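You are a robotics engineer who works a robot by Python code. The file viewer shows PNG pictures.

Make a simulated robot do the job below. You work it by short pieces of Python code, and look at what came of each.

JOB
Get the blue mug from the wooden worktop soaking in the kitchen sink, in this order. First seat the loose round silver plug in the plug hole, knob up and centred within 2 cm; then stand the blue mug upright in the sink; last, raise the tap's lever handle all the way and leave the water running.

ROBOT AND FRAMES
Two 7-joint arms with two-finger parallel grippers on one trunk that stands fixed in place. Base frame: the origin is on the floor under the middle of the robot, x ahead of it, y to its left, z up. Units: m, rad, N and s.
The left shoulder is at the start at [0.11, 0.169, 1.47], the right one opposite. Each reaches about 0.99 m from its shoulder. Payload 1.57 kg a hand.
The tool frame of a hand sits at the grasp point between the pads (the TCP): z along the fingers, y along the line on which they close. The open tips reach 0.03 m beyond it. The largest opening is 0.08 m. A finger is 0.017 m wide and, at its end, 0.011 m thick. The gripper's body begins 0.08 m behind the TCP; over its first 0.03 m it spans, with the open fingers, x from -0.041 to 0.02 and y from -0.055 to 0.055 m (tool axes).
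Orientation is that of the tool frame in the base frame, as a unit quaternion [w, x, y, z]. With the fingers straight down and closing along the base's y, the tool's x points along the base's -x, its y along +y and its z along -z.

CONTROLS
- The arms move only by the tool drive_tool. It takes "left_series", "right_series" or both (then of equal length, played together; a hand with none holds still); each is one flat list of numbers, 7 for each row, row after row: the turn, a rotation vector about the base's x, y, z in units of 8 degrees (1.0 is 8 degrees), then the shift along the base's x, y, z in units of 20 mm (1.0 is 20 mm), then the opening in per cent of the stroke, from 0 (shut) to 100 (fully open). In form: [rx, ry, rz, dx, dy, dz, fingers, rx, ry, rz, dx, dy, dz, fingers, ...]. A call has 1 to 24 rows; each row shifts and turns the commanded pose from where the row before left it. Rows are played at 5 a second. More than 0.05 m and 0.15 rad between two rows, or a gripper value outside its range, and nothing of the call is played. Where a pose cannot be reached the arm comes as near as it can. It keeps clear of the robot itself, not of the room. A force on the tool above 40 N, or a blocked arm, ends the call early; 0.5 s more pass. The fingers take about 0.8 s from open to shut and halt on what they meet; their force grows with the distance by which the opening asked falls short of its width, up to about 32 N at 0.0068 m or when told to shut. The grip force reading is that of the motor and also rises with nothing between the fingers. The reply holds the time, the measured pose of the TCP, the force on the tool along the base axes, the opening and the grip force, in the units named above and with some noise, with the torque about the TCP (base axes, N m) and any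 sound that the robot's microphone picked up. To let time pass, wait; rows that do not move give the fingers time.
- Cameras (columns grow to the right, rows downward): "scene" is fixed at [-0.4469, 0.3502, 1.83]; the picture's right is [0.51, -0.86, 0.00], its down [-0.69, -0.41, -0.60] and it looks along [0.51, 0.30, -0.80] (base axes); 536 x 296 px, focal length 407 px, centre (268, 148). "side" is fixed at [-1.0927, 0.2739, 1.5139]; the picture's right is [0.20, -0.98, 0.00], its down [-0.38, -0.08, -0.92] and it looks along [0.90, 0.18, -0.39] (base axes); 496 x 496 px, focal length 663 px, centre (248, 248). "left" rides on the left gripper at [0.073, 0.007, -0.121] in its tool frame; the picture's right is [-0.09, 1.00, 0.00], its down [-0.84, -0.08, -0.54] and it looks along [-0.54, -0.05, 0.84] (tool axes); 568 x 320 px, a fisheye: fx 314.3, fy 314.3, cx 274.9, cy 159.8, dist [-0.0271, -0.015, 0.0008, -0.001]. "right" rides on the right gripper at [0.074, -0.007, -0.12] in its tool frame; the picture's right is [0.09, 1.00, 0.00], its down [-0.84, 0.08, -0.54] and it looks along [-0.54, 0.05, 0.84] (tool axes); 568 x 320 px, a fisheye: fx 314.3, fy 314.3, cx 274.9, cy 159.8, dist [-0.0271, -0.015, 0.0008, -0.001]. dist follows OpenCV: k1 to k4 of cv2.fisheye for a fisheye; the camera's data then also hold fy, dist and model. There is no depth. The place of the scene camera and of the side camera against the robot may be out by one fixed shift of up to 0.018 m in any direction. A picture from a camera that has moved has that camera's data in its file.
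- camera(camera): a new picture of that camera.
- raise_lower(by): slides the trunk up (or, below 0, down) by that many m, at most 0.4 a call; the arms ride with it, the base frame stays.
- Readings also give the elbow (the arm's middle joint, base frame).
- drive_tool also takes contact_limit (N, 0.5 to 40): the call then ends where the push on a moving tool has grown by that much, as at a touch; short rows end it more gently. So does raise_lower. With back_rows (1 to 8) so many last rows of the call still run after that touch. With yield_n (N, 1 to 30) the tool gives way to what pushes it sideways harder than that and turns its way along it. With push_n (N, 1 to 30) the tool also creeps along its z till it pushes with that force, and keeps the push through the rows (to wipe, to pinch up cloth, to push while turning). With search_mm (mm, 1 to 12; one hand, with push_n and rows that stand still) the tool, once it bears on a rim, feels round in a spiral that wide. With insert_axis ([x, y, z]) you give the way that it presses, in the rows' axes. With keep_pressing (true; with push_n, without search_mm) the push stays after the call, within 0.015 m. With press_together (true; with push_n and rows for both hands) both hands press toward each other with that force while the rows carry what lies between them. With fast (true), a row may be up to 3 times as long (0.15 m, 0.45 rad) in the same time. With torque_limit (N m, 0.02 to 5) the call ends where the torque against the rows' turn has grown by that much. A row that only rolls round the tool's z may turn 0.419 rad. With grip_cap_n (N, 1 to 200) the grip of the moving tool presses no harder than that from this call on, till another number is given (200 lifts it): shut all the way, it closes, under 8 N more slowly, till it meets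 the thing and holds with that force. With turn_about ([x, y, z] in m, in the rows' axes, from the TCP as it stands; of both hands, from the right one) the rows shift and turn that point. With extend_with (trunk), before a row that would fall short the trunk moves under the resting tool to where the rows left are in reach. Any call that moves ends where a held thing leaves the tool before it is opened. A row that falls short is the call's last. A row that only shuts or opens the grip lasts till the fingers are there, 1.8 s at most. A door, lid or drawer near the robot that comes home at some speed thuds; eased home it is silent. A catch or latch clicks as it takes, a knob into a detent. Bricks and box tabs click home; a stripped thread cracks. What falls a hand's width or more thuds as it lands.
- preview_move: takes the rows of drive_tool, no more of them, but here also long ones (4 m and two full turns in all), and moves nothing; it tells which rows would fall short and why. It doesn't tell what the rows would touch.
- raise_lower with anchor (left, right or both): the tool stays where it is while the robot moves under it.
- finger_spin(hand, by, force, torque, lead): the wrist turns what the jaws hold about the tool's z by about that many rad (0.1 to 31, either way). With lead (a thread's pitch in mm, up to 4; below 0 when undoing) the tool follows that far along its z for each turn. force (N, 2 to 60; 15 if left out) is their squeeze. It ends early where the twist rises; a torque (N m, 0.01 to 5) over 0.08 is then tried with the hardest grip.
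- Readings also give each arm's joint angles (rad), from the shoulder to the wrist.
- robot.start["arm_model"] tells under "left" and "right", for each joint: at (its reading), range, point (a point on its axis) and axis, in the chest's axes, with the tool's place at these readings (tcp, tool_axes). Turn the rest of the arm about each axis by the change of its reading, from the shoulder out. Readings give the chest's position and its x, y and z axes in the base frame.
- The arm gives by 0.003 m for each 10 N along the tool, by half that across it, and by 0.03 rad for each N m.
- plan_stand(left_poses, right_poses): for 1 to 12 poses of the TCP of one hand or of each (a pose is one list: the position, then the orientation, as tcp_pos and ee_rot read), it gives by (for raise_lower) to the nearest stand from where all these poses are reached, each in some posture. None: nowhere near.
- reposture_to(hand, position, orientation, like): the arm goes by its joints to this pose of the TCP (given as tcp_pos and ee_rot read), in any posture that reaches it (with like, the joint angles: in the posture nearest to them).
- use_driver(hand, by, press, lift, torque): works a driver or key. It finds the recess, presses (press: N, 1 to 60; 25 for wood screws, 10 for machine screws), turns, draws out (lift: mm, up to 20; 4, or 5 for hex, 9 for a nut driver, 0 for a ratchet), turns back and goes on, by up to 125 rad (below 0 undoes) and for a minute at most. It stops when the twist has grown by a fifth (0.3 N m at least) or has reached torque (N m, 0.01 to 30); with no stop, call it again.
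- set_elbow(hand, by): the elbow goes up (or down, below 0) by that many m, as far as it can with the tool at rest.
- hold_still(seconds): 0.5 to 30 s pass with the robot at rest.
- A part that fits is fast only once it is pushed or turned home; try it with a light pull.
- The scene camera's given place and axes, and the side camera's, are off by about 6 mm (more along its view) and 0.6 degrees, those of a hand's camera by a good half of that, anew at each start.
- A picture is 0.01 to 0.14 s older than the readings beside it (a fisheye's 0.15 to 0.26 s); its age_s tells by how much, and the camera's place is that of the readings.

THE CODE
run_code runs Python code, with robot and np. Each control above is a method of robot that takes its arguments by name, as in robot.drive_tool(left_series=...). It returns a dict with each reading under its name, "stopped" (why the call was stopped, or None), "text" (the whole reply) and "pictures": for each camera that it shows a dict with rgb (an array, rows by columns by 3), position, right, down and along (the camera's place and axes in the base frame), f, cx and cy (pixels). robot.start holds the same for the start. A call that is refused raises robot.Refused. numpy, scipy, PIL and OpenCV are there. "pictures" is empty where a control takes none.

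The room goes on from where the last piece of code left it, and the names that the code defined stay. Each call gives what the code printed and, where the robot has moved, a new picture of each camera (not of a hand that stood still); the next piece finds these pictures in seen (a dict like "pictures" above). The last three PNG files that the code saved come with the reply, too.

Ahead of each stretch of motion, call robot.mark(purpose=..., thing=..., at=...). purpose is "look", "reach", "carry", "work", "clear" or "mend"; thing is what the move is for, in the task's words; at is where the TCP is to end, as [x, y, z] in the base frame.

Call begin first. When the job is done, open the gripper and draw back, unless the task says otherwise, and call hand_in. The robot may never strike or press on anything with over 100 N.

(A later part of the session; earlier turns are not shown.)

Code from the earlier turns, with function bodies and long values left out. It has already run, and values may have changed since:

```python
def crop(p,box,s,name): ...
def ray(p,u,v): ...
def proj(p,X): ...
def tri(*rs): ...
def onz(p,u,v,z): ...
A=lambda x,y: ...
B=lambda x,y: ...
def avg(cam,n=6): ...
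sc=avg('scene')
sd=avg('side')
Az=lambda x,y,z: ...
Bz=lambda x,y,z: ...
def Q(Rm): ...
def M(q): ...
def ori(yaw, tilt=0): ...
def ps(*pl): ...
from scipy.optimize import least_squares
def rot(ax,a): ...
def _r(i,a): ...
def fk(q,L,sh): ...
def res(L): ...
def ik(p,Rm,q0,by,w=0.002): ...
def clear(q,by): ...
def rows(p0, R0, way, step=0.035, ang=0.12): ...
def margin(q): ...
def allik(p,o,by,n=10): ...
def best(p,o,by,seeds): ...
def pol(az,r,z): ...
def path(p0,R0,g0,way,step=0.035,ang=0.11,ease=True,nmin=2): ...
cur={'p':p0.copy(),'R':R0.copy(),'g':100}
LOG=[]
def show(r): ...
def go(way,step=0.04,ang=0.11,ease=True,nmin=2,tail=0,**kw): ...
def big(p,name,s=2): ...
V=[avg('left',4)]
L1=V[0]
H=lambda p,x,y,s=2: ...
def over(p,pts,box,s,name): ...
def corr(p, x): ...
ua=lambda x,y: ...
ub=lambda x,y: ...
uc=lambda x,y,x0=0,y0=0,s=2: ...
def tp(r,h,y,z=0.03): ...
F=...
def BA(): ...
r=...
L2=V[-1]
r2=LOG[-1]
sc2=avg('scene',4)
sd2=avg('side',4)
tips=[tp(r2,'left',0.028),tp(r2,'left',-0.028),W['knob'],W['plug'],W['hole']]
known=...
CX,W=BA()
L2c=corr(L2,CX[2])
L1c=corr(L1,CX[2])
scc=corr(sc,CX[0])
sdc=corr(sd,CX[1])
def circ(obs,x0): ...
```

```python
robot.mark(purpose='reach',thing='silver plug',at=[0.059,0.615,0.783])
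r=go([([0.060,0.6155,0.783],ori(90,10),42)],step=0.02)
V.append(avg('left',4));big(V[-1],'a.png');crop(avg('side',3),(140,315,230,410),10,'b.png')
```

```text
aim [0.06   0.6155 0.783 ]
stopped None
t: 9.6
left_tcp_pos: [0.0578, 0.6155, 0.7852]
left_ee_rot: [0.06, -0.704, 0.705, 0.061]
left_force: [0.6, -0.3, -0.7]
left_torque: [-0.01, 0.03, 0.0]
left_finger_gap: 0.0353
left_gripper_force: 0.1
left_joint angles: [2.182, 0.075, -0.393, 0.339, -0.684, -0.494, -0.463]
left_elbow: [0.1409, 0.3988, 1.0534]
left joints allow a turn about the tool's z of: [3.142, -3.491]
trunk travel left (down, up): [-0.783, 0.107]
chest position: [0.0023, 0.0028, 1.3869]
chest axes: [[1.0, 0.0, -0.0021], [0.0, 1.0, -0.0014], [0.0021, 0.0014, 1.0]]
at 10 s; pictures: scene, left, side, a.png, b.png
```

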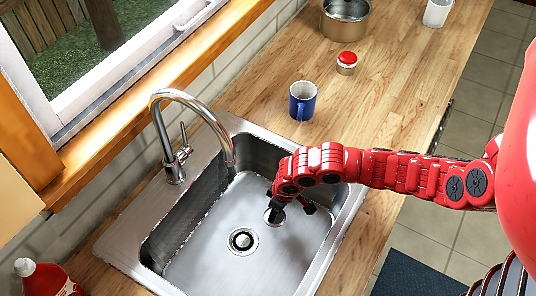

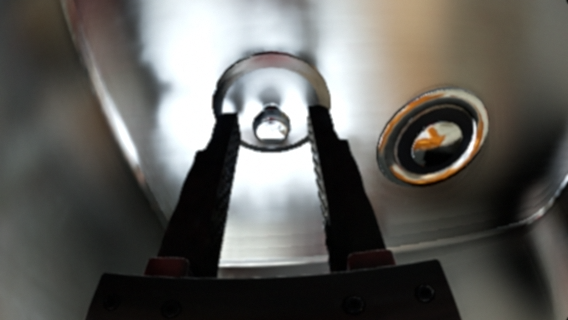

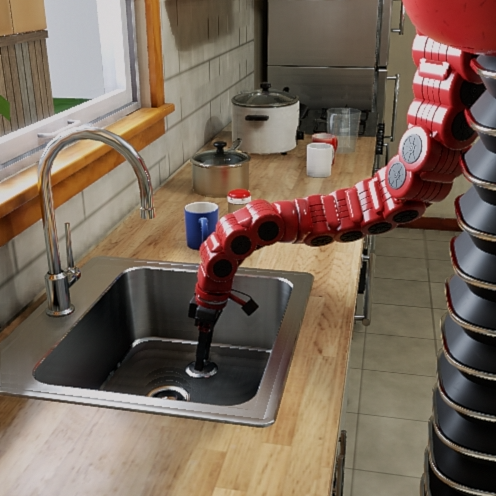

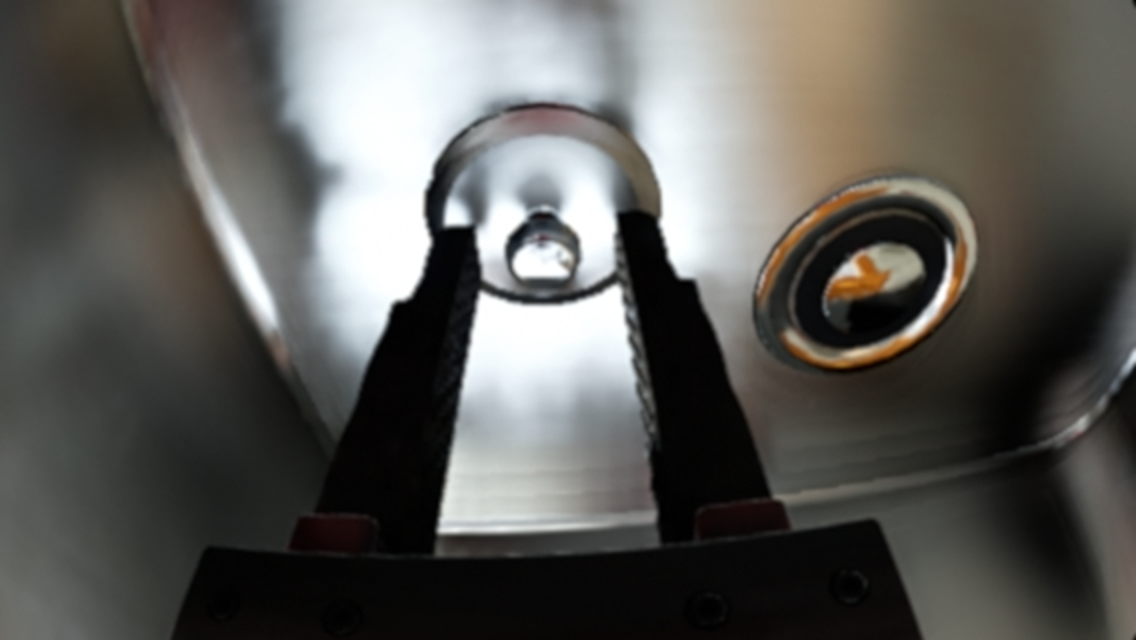

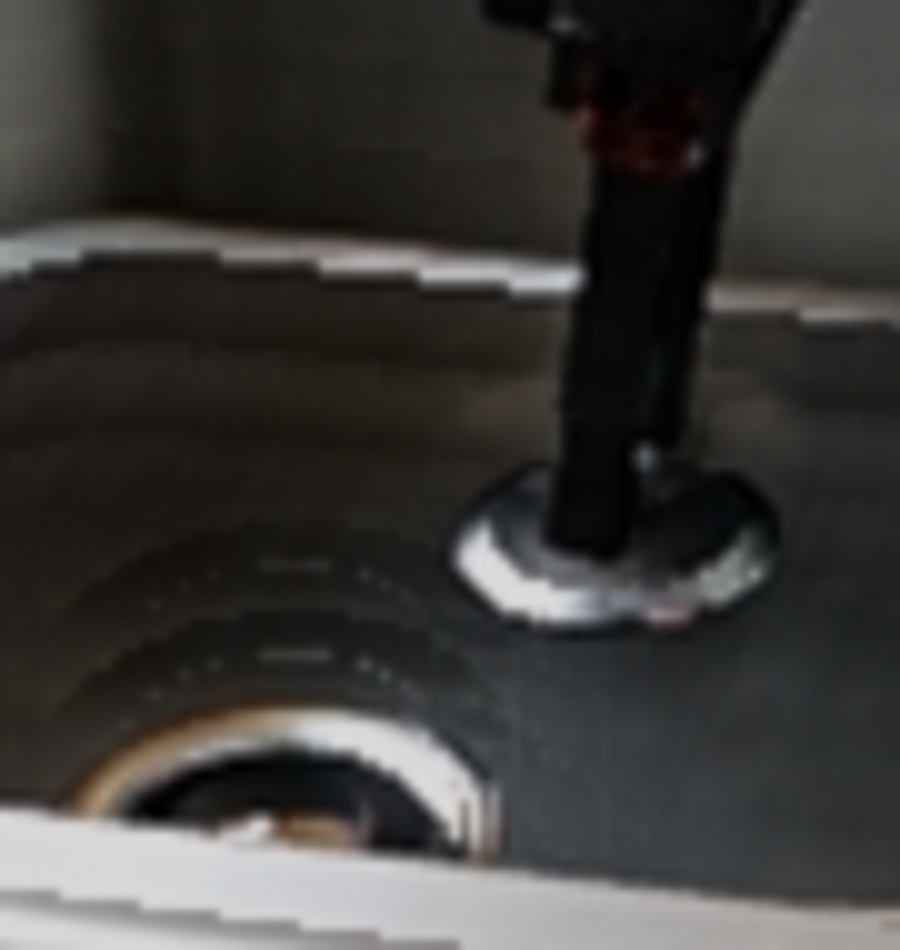

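```python
L3=V[-1];L3c=corr(L3,CX[2])
print(tri(ray(L3c,*uc(542,254)),ray(sdc,*F['knob'][1][2]),ray(L2c,*F['knob'][2][2])))
print('hole',circ([(L3c,uc(x,y)) for x,y in [(753,310),(978,240),(897,175),(830,374),(800,217),(935,330)]]+[(L2c,uc(x,y,190,0,5)) for x,y in [(815,460),(1305,400),(1100,196),(1040,657),(900,280),(1250,260),(880,600),(1220,585)]]+[(scc,uc(x,y,220,170,10)) for x,y in [(70,715),(391,715),(232,562),(232,866)]],[-0.05,0.65,0.74,0.045]))
robot.mark(purpose='reach',thing='silver plug',at=[0.059,0.615,0.782])
p=cur['p']+[0,0,-0.002]
r=robot.drive_tool(left_series=rows(cur['p'],cur['R'],[(p,cur['R'],30),(p,cur['R'],0)]),grip_cap_n=20);cur.update(p=p,g=0);show(r);LOG.append(r)
V.append(avg('left',4));big(V[-1],'a.png')
```

```text
(array([0.0594, 0.6185, 0.7616]), [0.0005848203671162013, 0.0010454336896065708, 0.0005845498067321883])
hole (array([-0.0523,  0.6589,  0.7377,  0.0456]), np.float64(0.001842403280785089))
stopped None
t: 10.7
left_tcp_pos: [0.0572, 0.6159, 0.7814]
left_ee_rot: [0.059, -0.704, 0.705, 0.061]
left_force: [1.3, 1.5, 1.8]
left_torque: [-0.01, 0.0, 0.02]
left_finger_gap: 0.0191
left_gripper_force: 17.0
left_joint angles: [2.185, 0.075, -0.389, 0.335, -0.681, -0.492, -0.459]
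left_elbow: [0.1403, 0.3946, 1.0552]
left joints allow a turn about the tool's z of: [3.142, -3.491]
trunk travel left (down, up): [-0.783, 0.107]
chest position: [0.0025, 0.0026, 1.3869]
chest axes: [[1.0, -0.0001, -0.0023], [0.0001, 1.0, -0.0013], [0.0023, 0.0013, 1.0]]
at 11 s; pictures: scene, left, side, a.png
```

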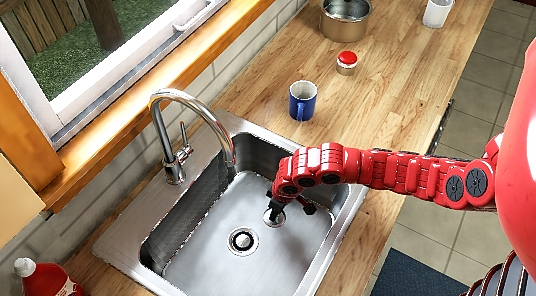

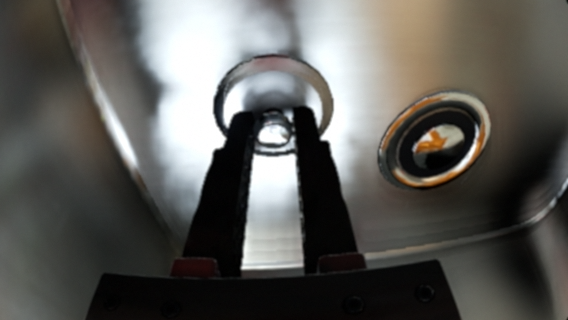

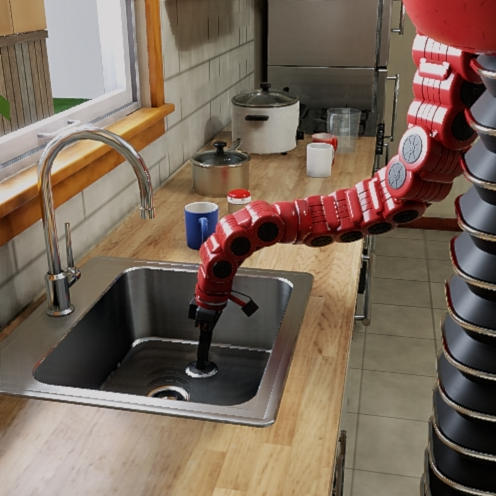

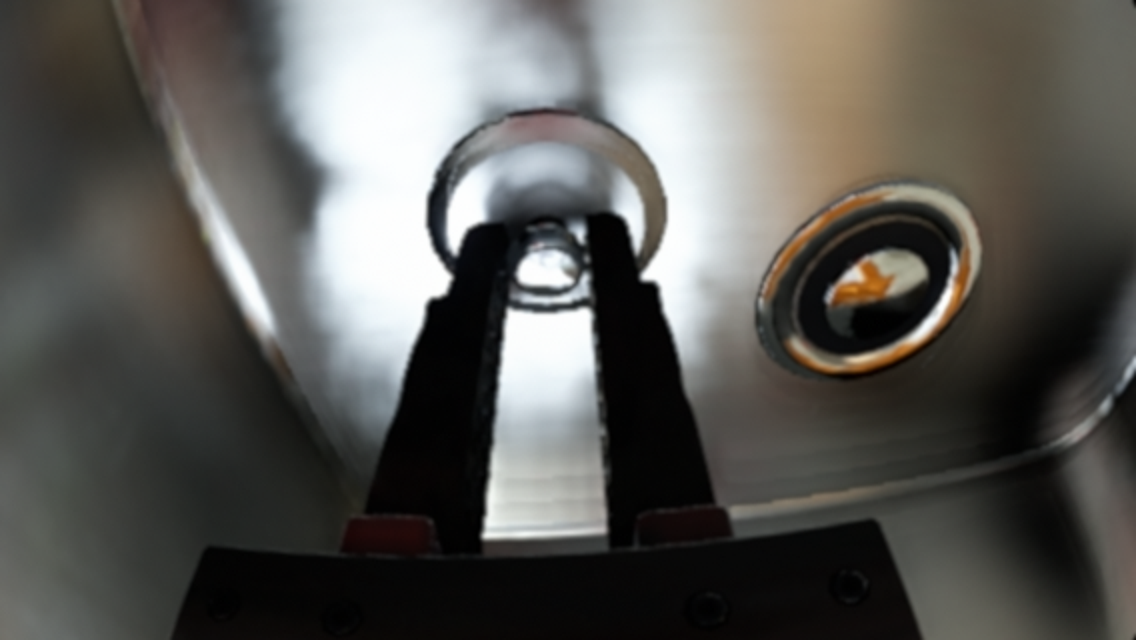

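```python
pg=cur['p'].copy();ph=pg+[-0.110,0.040,0]
robot.mark(purpose='carry',thing='silver plug',at=[float(x) for x in ph])
O=cur['R']
r=go([(pg+[-0.006,0.002,0.02],O,0),(pg+[-0.055,0.02,0.028],O,0),(ph+[0.008,-0.003,0.021],O,0),(ph+[0,0,0.011],O,0)],step=0.02)
V.append(avg('left',4));big(V[-1],'a.png');crop(avg('side',3),(120,315,230,420),9,'b.png');crop(avg('scene',3),(200,180,300,280),9,'c.png')
print(clear(np.array(r['left_joint angles']),0))
```

```text
aim [-0.05    0.6555  0.792 ]
stopped None
t: 13.6
left_tcp_pos: [-0.0518, 0.656, 0.7909]
left_ee_rot: [0.059, -0.704, 0.705, 0.061]
left_force: [-1.2, 0.0, -0.2]
left_torque: [0.01, -0.02, -0.03]
left_finger_gap: 0.0191
left_gripper_force: 17.1
left_joint angles: [2.152, 0.185, -0.164, 0.269, -0.206, -0.499, -0.431]
left_elbow: [0.025, 0.4322, 1.0595]
left joints allow a turn about the tool's z of: [2.618, -3.316]
trunk travel left (down, up): [-0.783, 0.107]
chest position: [0.0019, 0.0031, 1.3873]
chest axes: [[1.0, 0.0, -0.0018], [0.0, 1.0, -0.0017], [0.0018, 0.0017, 1.0]]
(np.float64(0.111), np.float64(0.136))
at 14 s; pictures: scene, left, side, a.png, b.png, c.png
```

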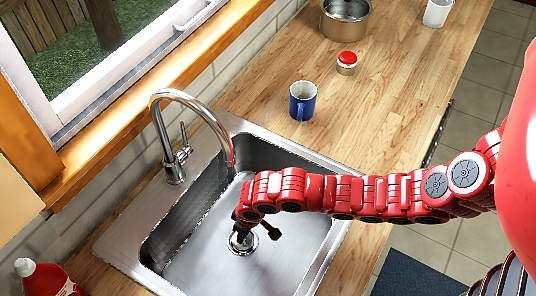

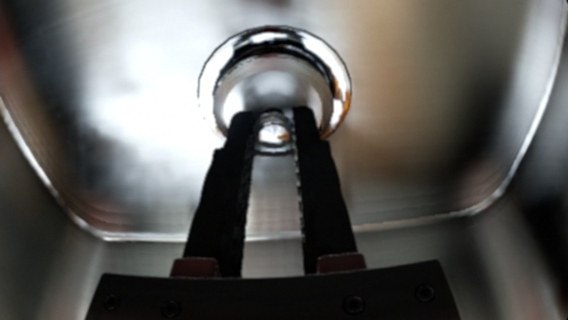

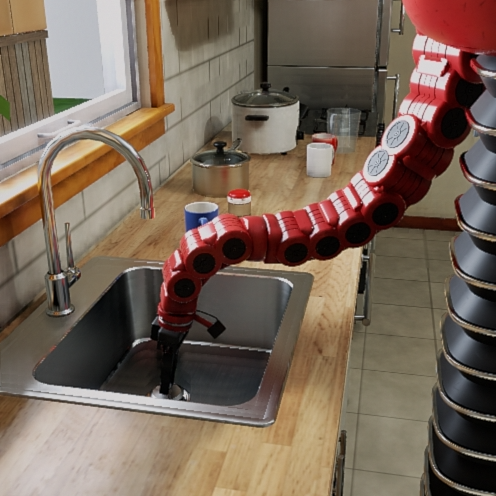

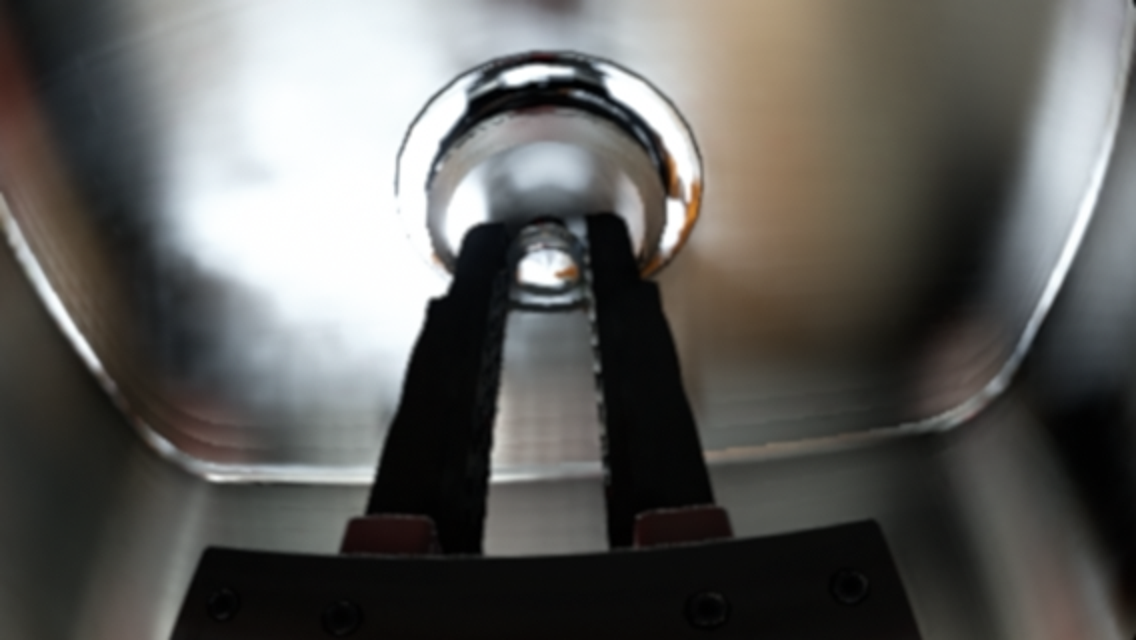

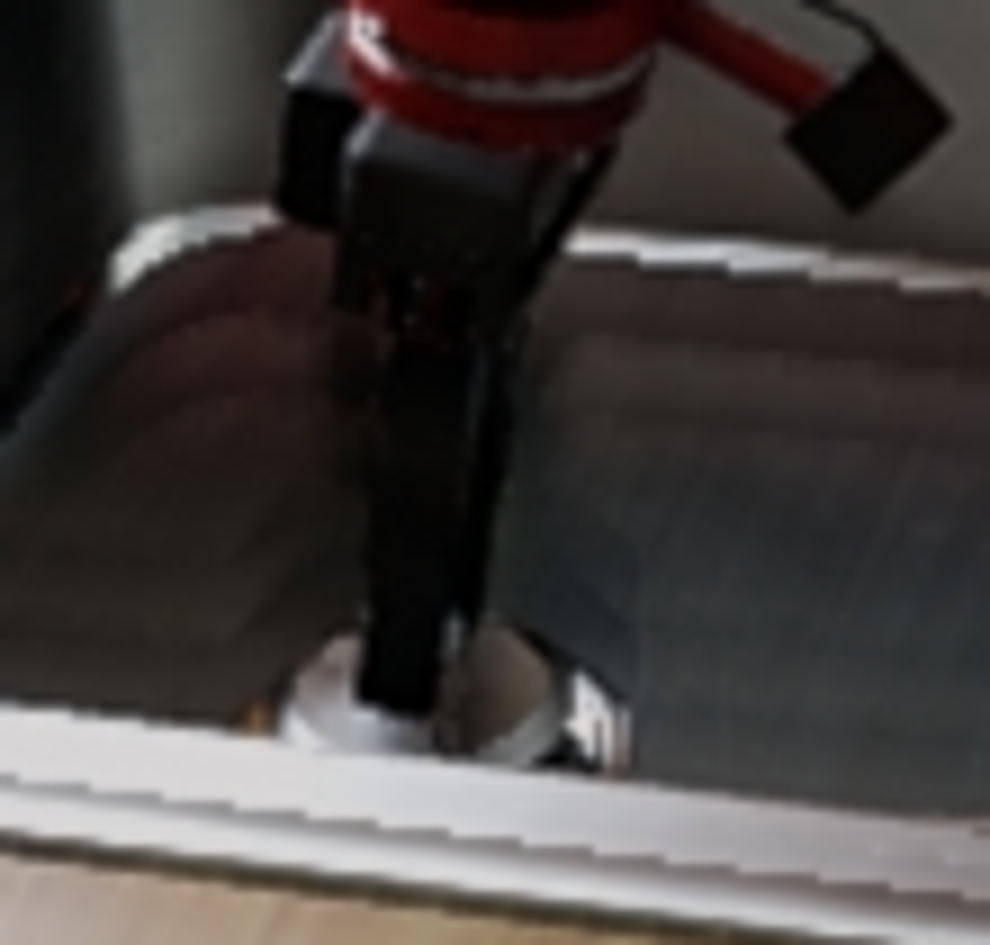

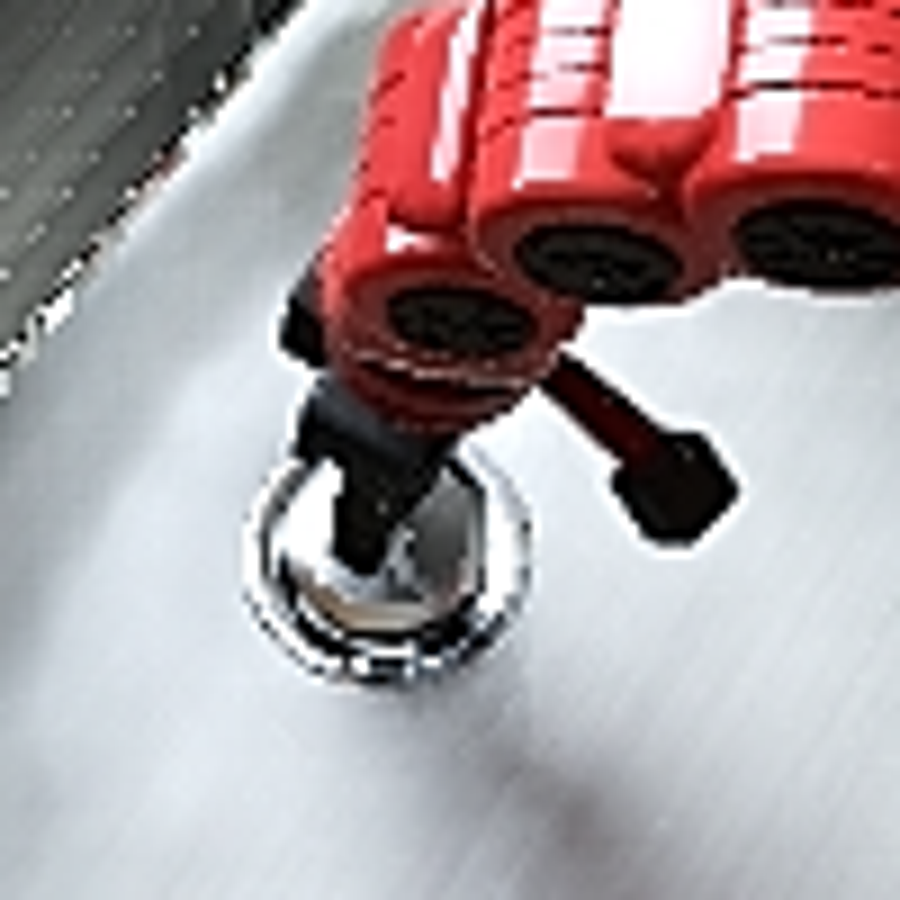

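```python
L5c=corr(V[-1],CX[2])
def circz(p,uvs,z):
    P=np.array([onz(p,*uv,z)[:2] for uv in uvs]);r=least_squares(lambda x:np.linalg.norm(P-x[:2],axis=1)-x[2],np.r_[P.mean(0),0.04]);return r.x
h=circz(L5c,[uc(*a) for a in [(395,190),(704,180),(550,50),(440,92),(665,95),(435,268),(665,265)]],0.7377)
pl=circz(L5c,[uc(*a) for a in [(427,215),(667,205),(547,109),(548,311),(463,137),(630,135)]],0.751)
print(h,pl)
d=np.clip(h[:2]-pl[:2],-0.004,0.004);print(d)
robot.mark(purpose='carry',thing='silver plug',at=[float(x) for x in cur['p']+[d[0],d[1],-0.016]])
r=go([(cur['p']+[d[0],d[1],-0.006],O,0),(cur['p']+[d[0],d[1],-0.028],O,0)],step=0.003,ease=False,contact_limit=4)
V.append(avg('left',4));big(V[-1],'a.png');crop(avg('scene',3),(200,180,300,280),9,'c.png')
```

```text
[-0.0524  0.6603  0.0452] [-0.0515  0.6597  0.0334]
[-0.0009  0.0006]
aim [-0.0509  0.6561  0.764 ]
stopped stopped in row 6 (left hand): the force on the tool changed by as much as was asked; the commanded pose now lies on the row's line, as far along as the tool got
t: 15.3
left_tcp_pos: [-0.0526, 0.6549, 0.7829]
left_ee_rot: [0.059, -0.704, 0.705, 0.061]
left_force: [0.1, 0.2, -0.9]
left_torque: [-0.01, 0.02, -0.05]
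left_finger_gap: 0.0191
left_gripper_force: 17.4
left_joint angles: [2.155, 0.192, -0.159, 0.253, -0.195, -0.483, -0.424]
left_elbow: [0.0227, 0.4337, 1.06]
left joints allow a turn about the tool's z of: [2.618, -3.316]
trunk travel left (down, up): [-0.783, 0.107]
chest position: [0.0018, 0.0032, 1.3873]
chest axes: [[1.0, 0.0, -0.0017], [0.0, 1.0, -0.0017], [0.0017, 0.0017, 1.0]]
stopped in row 6 (left hand): the force on the tool changed by as much as was asked; the commanded pose now lies on the row's line, as far along as the tool got
at 15 s; pictures: scene, left, side, a.png, c.png
```

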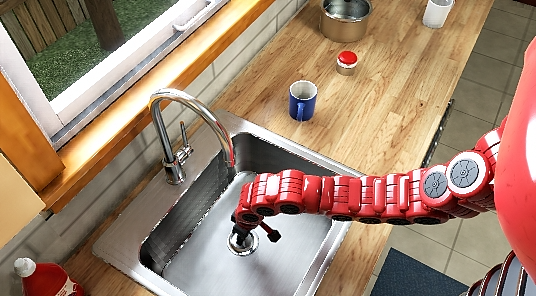

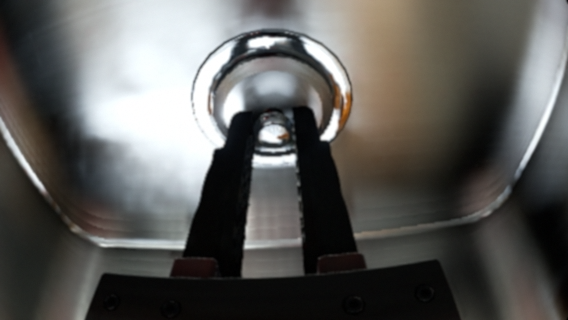

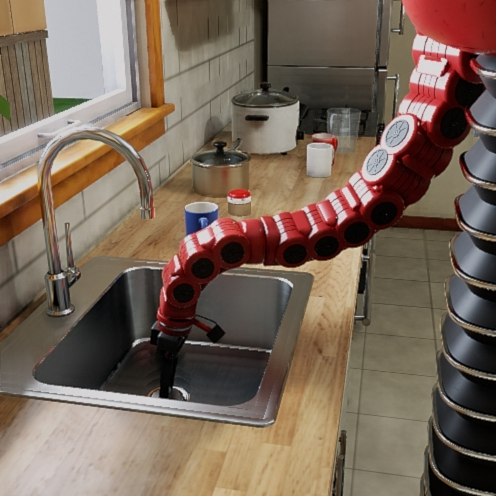

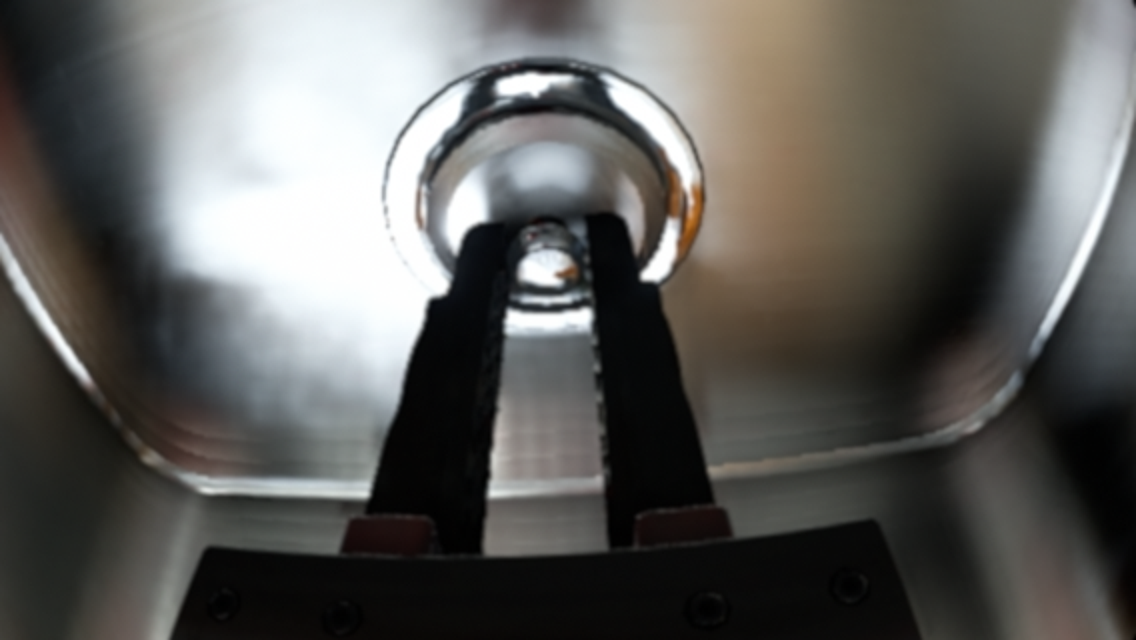

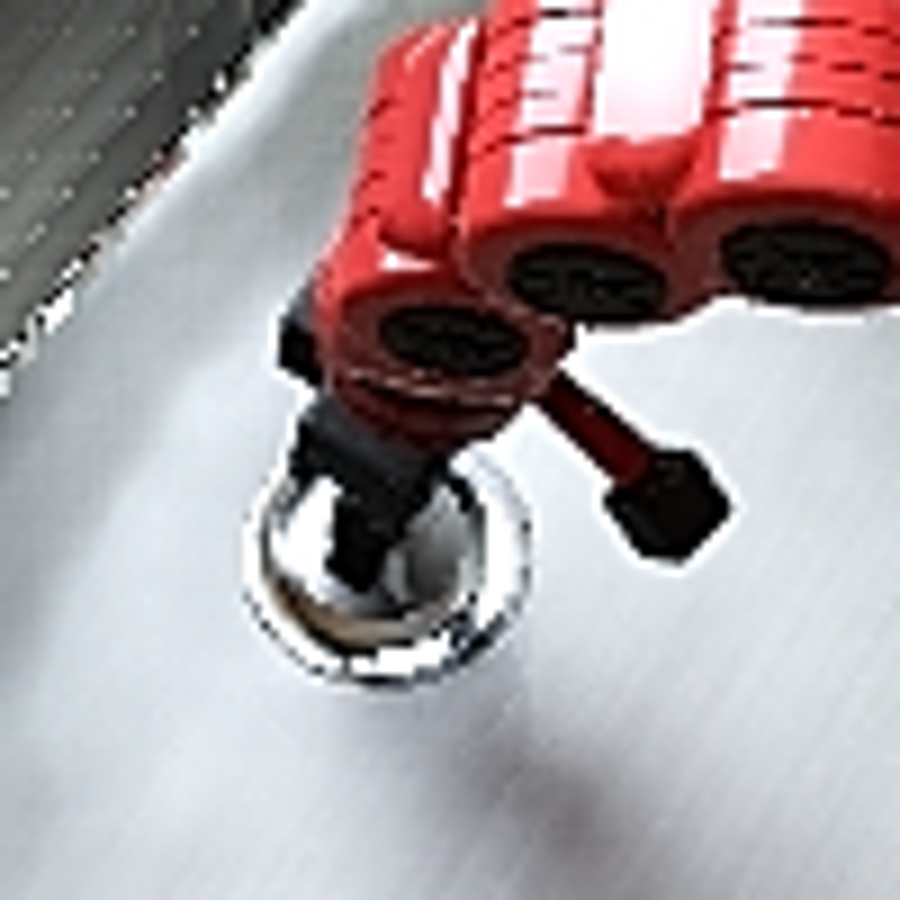

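```python
robot.mark(purpose='work',thing='silver plug',at=[float(x) for x in cur['p']+[0,0,-0.003]])
cur['R']=O
r=go([(cur['p']+[0,0,-0.0035],O,0)],step=0.002,ease=False,tail=2)
big(avg('left',3),'a.png')
```

```text
aim [-0.0526  0.6549  0.7794]
stopped None
t: 16.1
left_tcp_pos: [-0.0524, 0.6548, 0.7827]
left_ee_rot: [0.059, -0.703, 0.706, 0.063]
left_force: [-0.5, -2.5, 8.1]
left_mean force: [-0.52, -2.58, 7.32]
left_torque: [-0.08, -0.02, -0.02]
left_finger_gap: 0.0191
left_gripper_force: 16.9
left_joint angles: [2.155, 0.194, -0.157, 0.25, -0.194, -0.48, -0.421]
left_elbow: [0.0203, 0.4318, 1.0588]
left joints allow a turn about the tool's z of: [2.618, -3.316]
trunk travel left (down, up): [-0.783, 0.107]
chest position: [0.0035, 0.0012, 1.3888]
chest axes: [[1.0, 0.0, -0.0018], [0.0, 1.0, -0.0005], [0.0018, 0.0005, 1.0]]
at 16 s; pictures: scene, side, a.png
```

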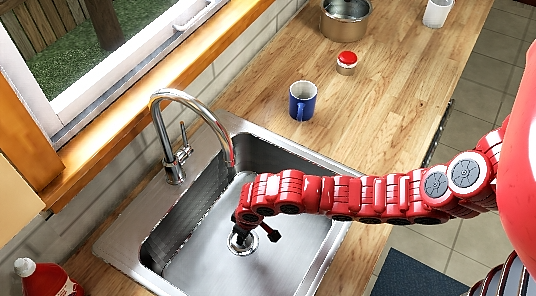

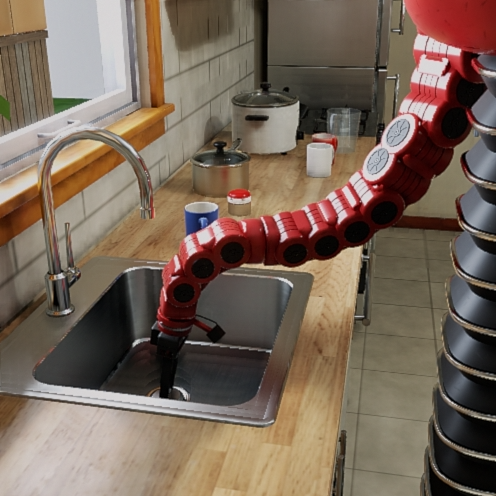

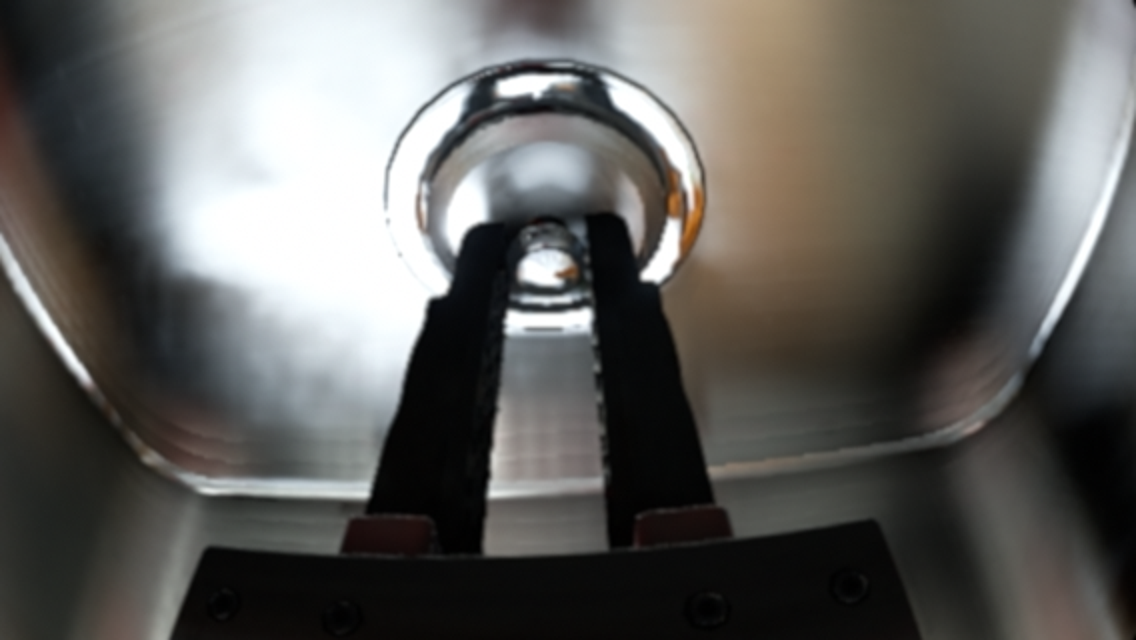

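```python
TAP=np.array([[-0.053,0.863,z] for z in np.linspace(0.92,1.18,14)]+[[-0.055,0.767+0.096*np.cos(a),1.175+0.096*np.sin(a)] for a in np.linspace(0,np.pi,16)]+[[-0.055,0.671,z] for z in np.linspace(1.175,1.115,5)])
MUG=np.array([0.324,0.685,1.005])
def rimpt(c,a,z,rr=0.037): return np.array([c[0]+rr*np.cos(np.radians(a)),c[1]+rr*np.sin(np.radians(a)),z])
def sim(way,p=None,step=0.04):
    p=cur['p'] if p is None else p
    pa=path(p,cur['R'],cur['g'],way,step);q=np.array(LOG[-1]['left_joint angles'])
    for P,O_,g in pa:
        q,e=ik(P,O_,q,0);print(P.round(3),q.round(2),round(e,4),*clear(q,0))
    print(len(pa),robot.preview_move(left_series=rows(cur['p'],cur['R'],pa))['text'])
wayM=[([-0.045,0.654,0.808],ori(90,10),45),([0.02,0.66,0.85],ori(87,8),45),([0.085,0.70,0.95],ori(80,3),45),([0.16,0.732,1.045],ori(70,0),45),([0.245,0.724,1.075],ori(60,0),45),(rimpt(MUG,145,1.06),ori(55,0),45)]
sim(wayM)
```

```text
[-0.048  0.654  0.799] [ 2.14  0.18 -0.16  0.28 -0.21 -0.51 -0.43] 0.0 0.107 0.138
[-0.025  0.655  0.825] [ 2.08  0.17 -0.18  0.33 -0.25 -0.56 -0.41] 0.0 0.096 0.144
[0.012 0.659 0.844] [ 2.    0.17 -0.2   0.35 -0.31 -0.59 -0.39] 0.0 0.098 0.151
[0.037 0.666 0.87 ] [ 1.95  0.18 -0.21  0.36 -0.34 -0.63 -0.37] 0.0 0.1 0.162
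[0.056 0.679 0.901] [ 1.91  0.21 -0.22  0.35 -0.37 -0.66 -0.36] 0.0 0.109 0.18
[0.074 0.693 0.934] [ 1.9   0.25 -0.25  0.34 -0.4  -0.68 -0.35] 0.0 0.128 0.205
[0.095 0.706 0.965] [ 2.02  0.28 -0.37  0.29 -0.52 -0.68 -0.33] 0.0 0.15 0.238
[0.116 0.719 0.998] [ 2.09  0.33 -0.43  0.24 -0.48 -0.68 -0.25] 0.0 0.17 0.27
[0.14  0.729 1.028] [ 2.09  0.38 -0.43  0.2  -0.35 -0.68 -0.18] 0.0 0.192 0.3
[0.167 0.732 1.049] [ 2.06  0.42 -0.43  0.18 -0.27 -0.68 -0.15] 0.0 0.22 0.317
[0.203 0.729 1.066] [ 2.01  0.44 -0.43  0.16 -0.21 -0.68 -0.13] 0.0 0.248 0.322
[0.241 0.725 1.075] [ 1.95  0.46 -0.43  0.15 -0.17 -0.68 -0.12] 0.0 0.271 0.322
[0.276 0.714 1.068] [ 1.91  0.46 -0.45  0.14 -0.16 -0.66 -0.11] 0.0 0.291 0.309
[0.294 0.706 1.06 ] [ 1.91  0.46 -0.46  0.13 -0.17 -0.65 -0.1 ] 0.0 0.3 0.298
14 every row is in reach
at 16 s; pictures: scene, side
```

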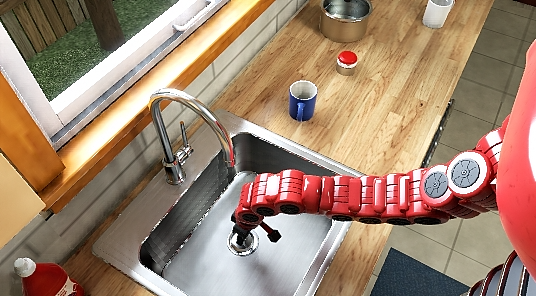

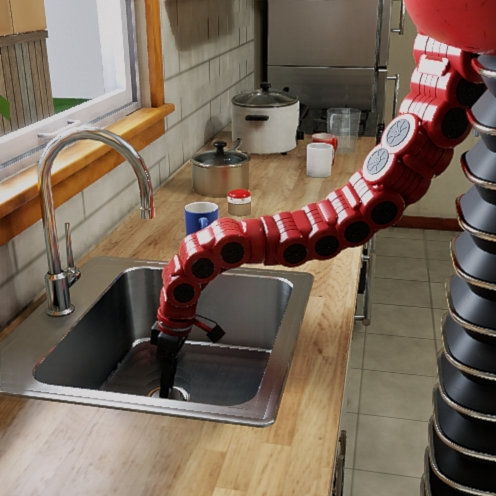

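```python
robot.mark(purpose='clear',thing='silver plug',at=[-0.052,0.655,0.783])
p=cur['p']+[0,0,0.0028]
r=robot.drive_tool(left_series=rows(cur['p'],cur['R'],[(p,O,22),(p,O,45)]),grip_cap_n=200);cur.update(p=p,g=45);print(r['stopped'],r['left_finger_gap'])
assert r['left_finger_gap']>0.03
wayM[0]=([-0.043,0.654,0.808],ori(90,10),45);wayM[1]=([0.032,0.657,0.84],ori(87,9),45)
robot.mark(purpose='reach',thing='blue mug',at=[float(x) for x in rimpt(MUG,145,1.0)])
r=go(wayM,step=0.036)
V.append(avg('left',4));big(V[-1],'a.png');crop(avg('scene',3),(200,180,300,280),9,'c.png');crop(avg('side',3),(150,130,260,260),8,'b.png')
```

```text
None 0.0362
aim [0.2937 0.7062 1.06  ]
stopped None
t: 20.7
left_tcp_pos: [0.2938, 0.7093, 1.0611]
left_ee_rot: [0.0, -0.461, 0.887, 0.001]
left_force: [0.0, 0.2, -0.5]
left_torque: [-0.03, 0.0, -0.02]
left_finger_gap: 0.0362
left_gripper_force: 0.0
left_joint angles: [2.002, 0.543, -0.506, 0.03, 0.047, -0.572, -0.024]
left_elbow: [0.1818, 0.5428, 1.331]
left joints allow a turn about the tool's z of: [2.967, -3.142]
trunk travel left (down, up): [-0.783, 0.107]
chest position: [0.0027, 0.0031, 1.3852]
chest axes: [[1.0, 0.0001, -0.0023], [-0.0001, 1.0, -0.002], [0.0023, 0.002, 1.0]]
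at 21 s; pictures: scene, left, side, a.png, c.png, b.png
```

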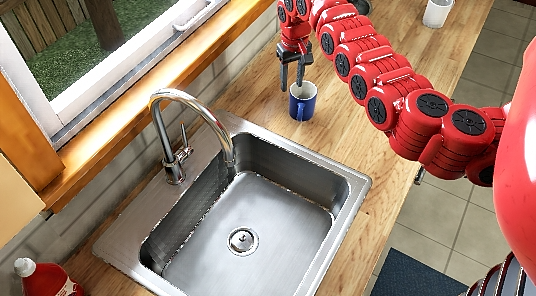

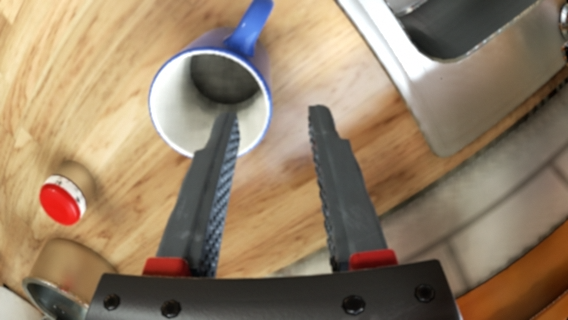

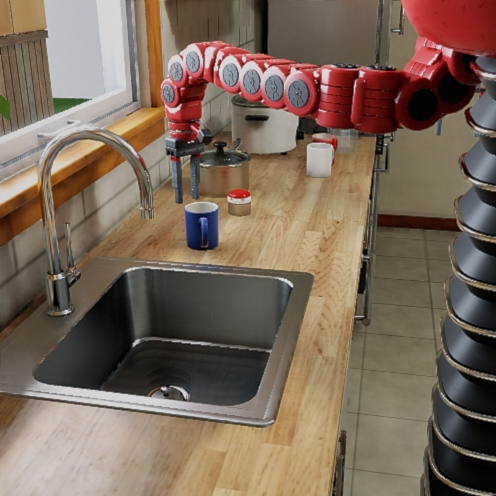

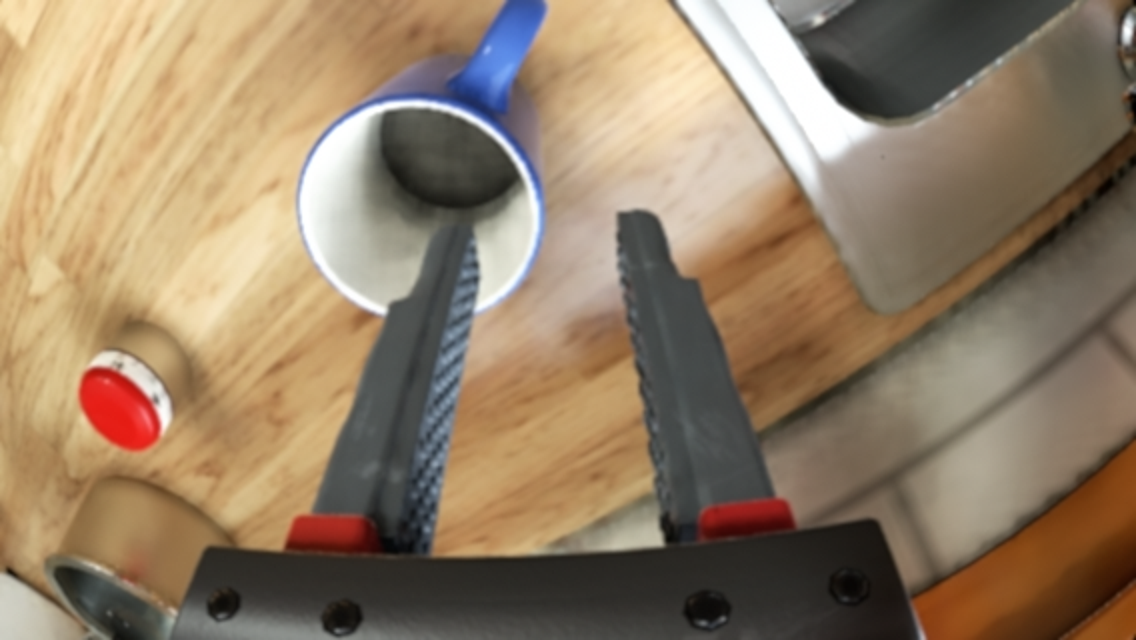

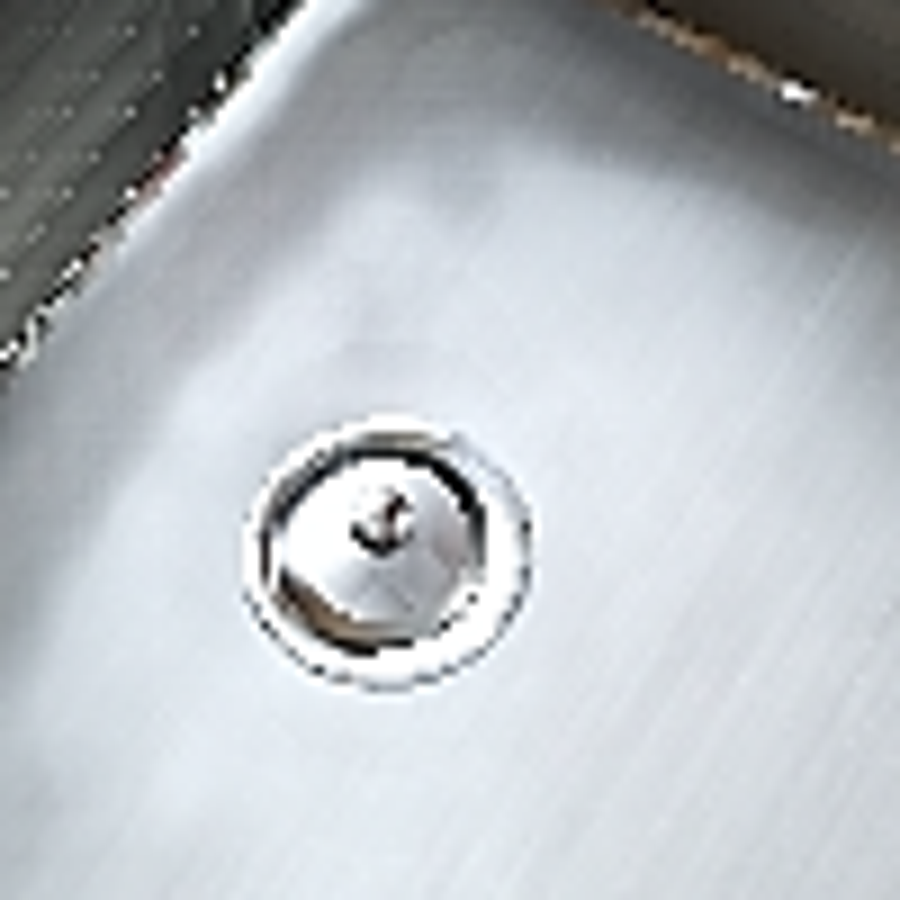

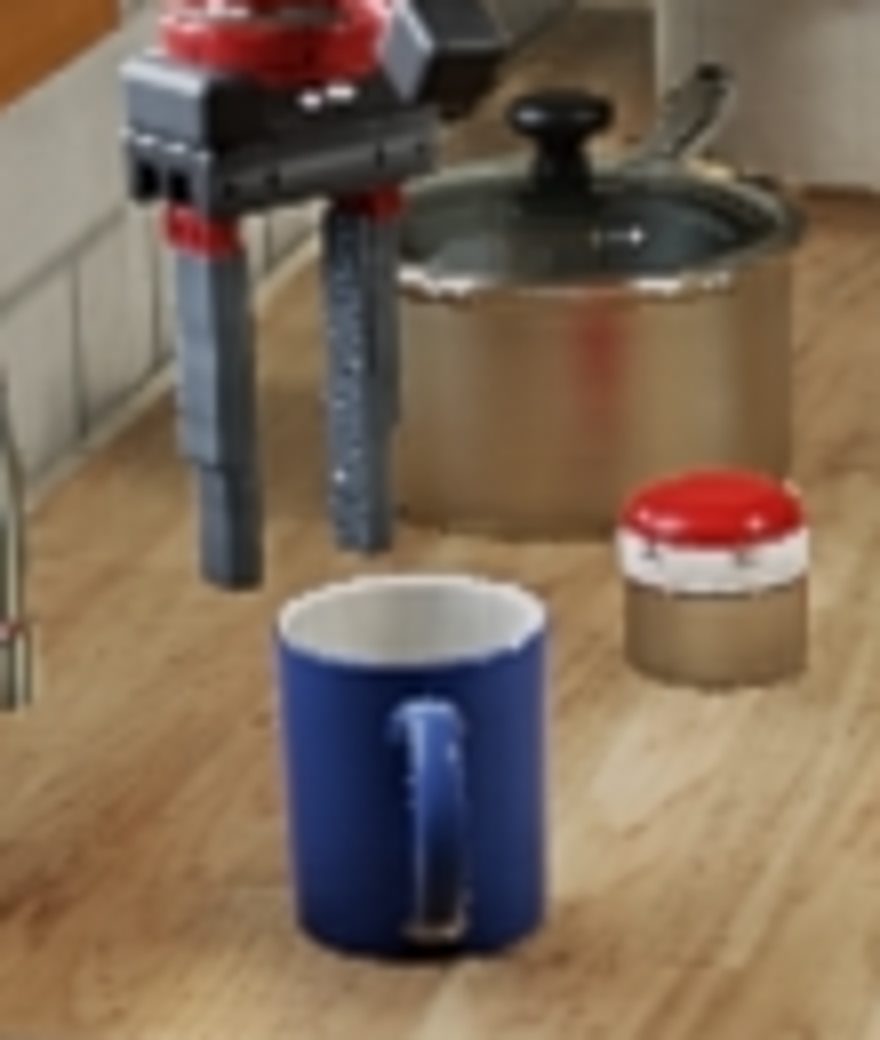

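```python
L7c=corr(V[-1],CX[2])
ob=[(L7c,uc(*a)) for a in [(297,205),(544,210),(415,95),(330,127),(505,130),(335,288),(515,290),(385,318)]]
ob1=[(L1c,uc(x,y)) for x,y in [(39,185),(92,115),(179,225),(128,294),(155,160),(65,260),(55,135),(168,275)]]
ob2=[(sdc,uc(x,y,110,110,8)) for x,y in [(595,785),(870,778),(735,735),(735,830)]]
print(circ(ob+ob1,[0.32,0.68,1.0,0.04]),circ(ob+ob1+ob2,[0.32,0.68,1.0,0.04]))
print(circz(L7c,[o[1] for o in ob],1.004))
```

```text
(array([0.3278, 0.6855, 1.0014, 0.0396]), np.float64(0.0012764492407121922)) (array([0.3265, 0.6852, 1.0036, 0.0395]), np.float64(0.0030008740295245848))
[0.3267 0.6853 0.0394]
at 21 s; pictures: none, as the robot has not moved
```

```python
MUG=np.array([0.327,0.6853,1.003])
cur['p']=np.array([0.2938,0.709,1.061])
gp=rimpt(MUG,145,0.995,0.0373)
robot.mark(purpose='reach',thing='blue mug',at=[float(x) for x in gp])
r=go([(gp,ori(55,0),32)],step=0.022)
if not r['stopped'] and np.linalg.norm(r['left_force'])<3:
    r=robot.drive_tool(left_series=[0,0,0,0,0,0,0]);cur['g']=0;show(r);LOG.append(r)
V.append(avg('left',4));big(V[-1],'a.png');crop(avg('side',3),(150,130,260,260),8,'b.png')
```

```text
aim [0.2964 0.7067 0.995 ]
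stopped None
t: 22.2
left_tcp_pos: [0.2972, 0.7062, 0.9958]
left_ee_rot: [-0.001, -0.462, 0.887, -0.001]
left_force: [0.8, 0.0, 0.2]
left_torque: [-0.02, 0.02, -0.01]
left_finger_gap: 0.0269
left_gripper_force: 0.0
left_joint angles: [1.95, 0.524, -0.478, -0.017, 0.003, -0.499, -0.033]
left_elbow: [0.1921, 0.5475, 1.2969]
left joints allow a turn about the tool's z of: [2.967, -3.142]
trunk travel left (down, up): [-0.783, 0.107]
chest position: [0.0029, 0.003, 1.3853]
chest axes: [[1.0, 0.0, -0.0024], [0.0, 1.0, -0.0019], [0.0024, 0.0019, 1.0]]
stopped None
t: 23.0
left_tcp_pos: [0.2975, 0.7059, 0.9945]
left_ee_rot: [0.0, -0.462, 0.887, -0.004]
left_force: [0.6, 0.1, 1.6]
left_mean force: [0.23, -0.43, 0.5]
left_torque: [-0.19, -0.24, 0.03]
left_finger_gap: 0.0057
left_gripper_force: 31.7
left_joint angles: [1.944, 0.522, -0.473, -0.016, 0.005, -0.503, -0.038]
left_elbow: [0.1936, 0.549, 1.2964]
left joints allow a turn about the tool's z of: [2.967, -3.142]
trunk travel left (down, up): [-0.783, 0.107]
chest position: [0.0029, 0.0027, 1.3853]
chest axes: [[1.0, -0.0001, -0.0024], [0.0001, 1.0, -0.0017], [0.0024, 0.0017, 1.0]]
at 23 s; pictures: scene, left, side, a.png, b.png
```

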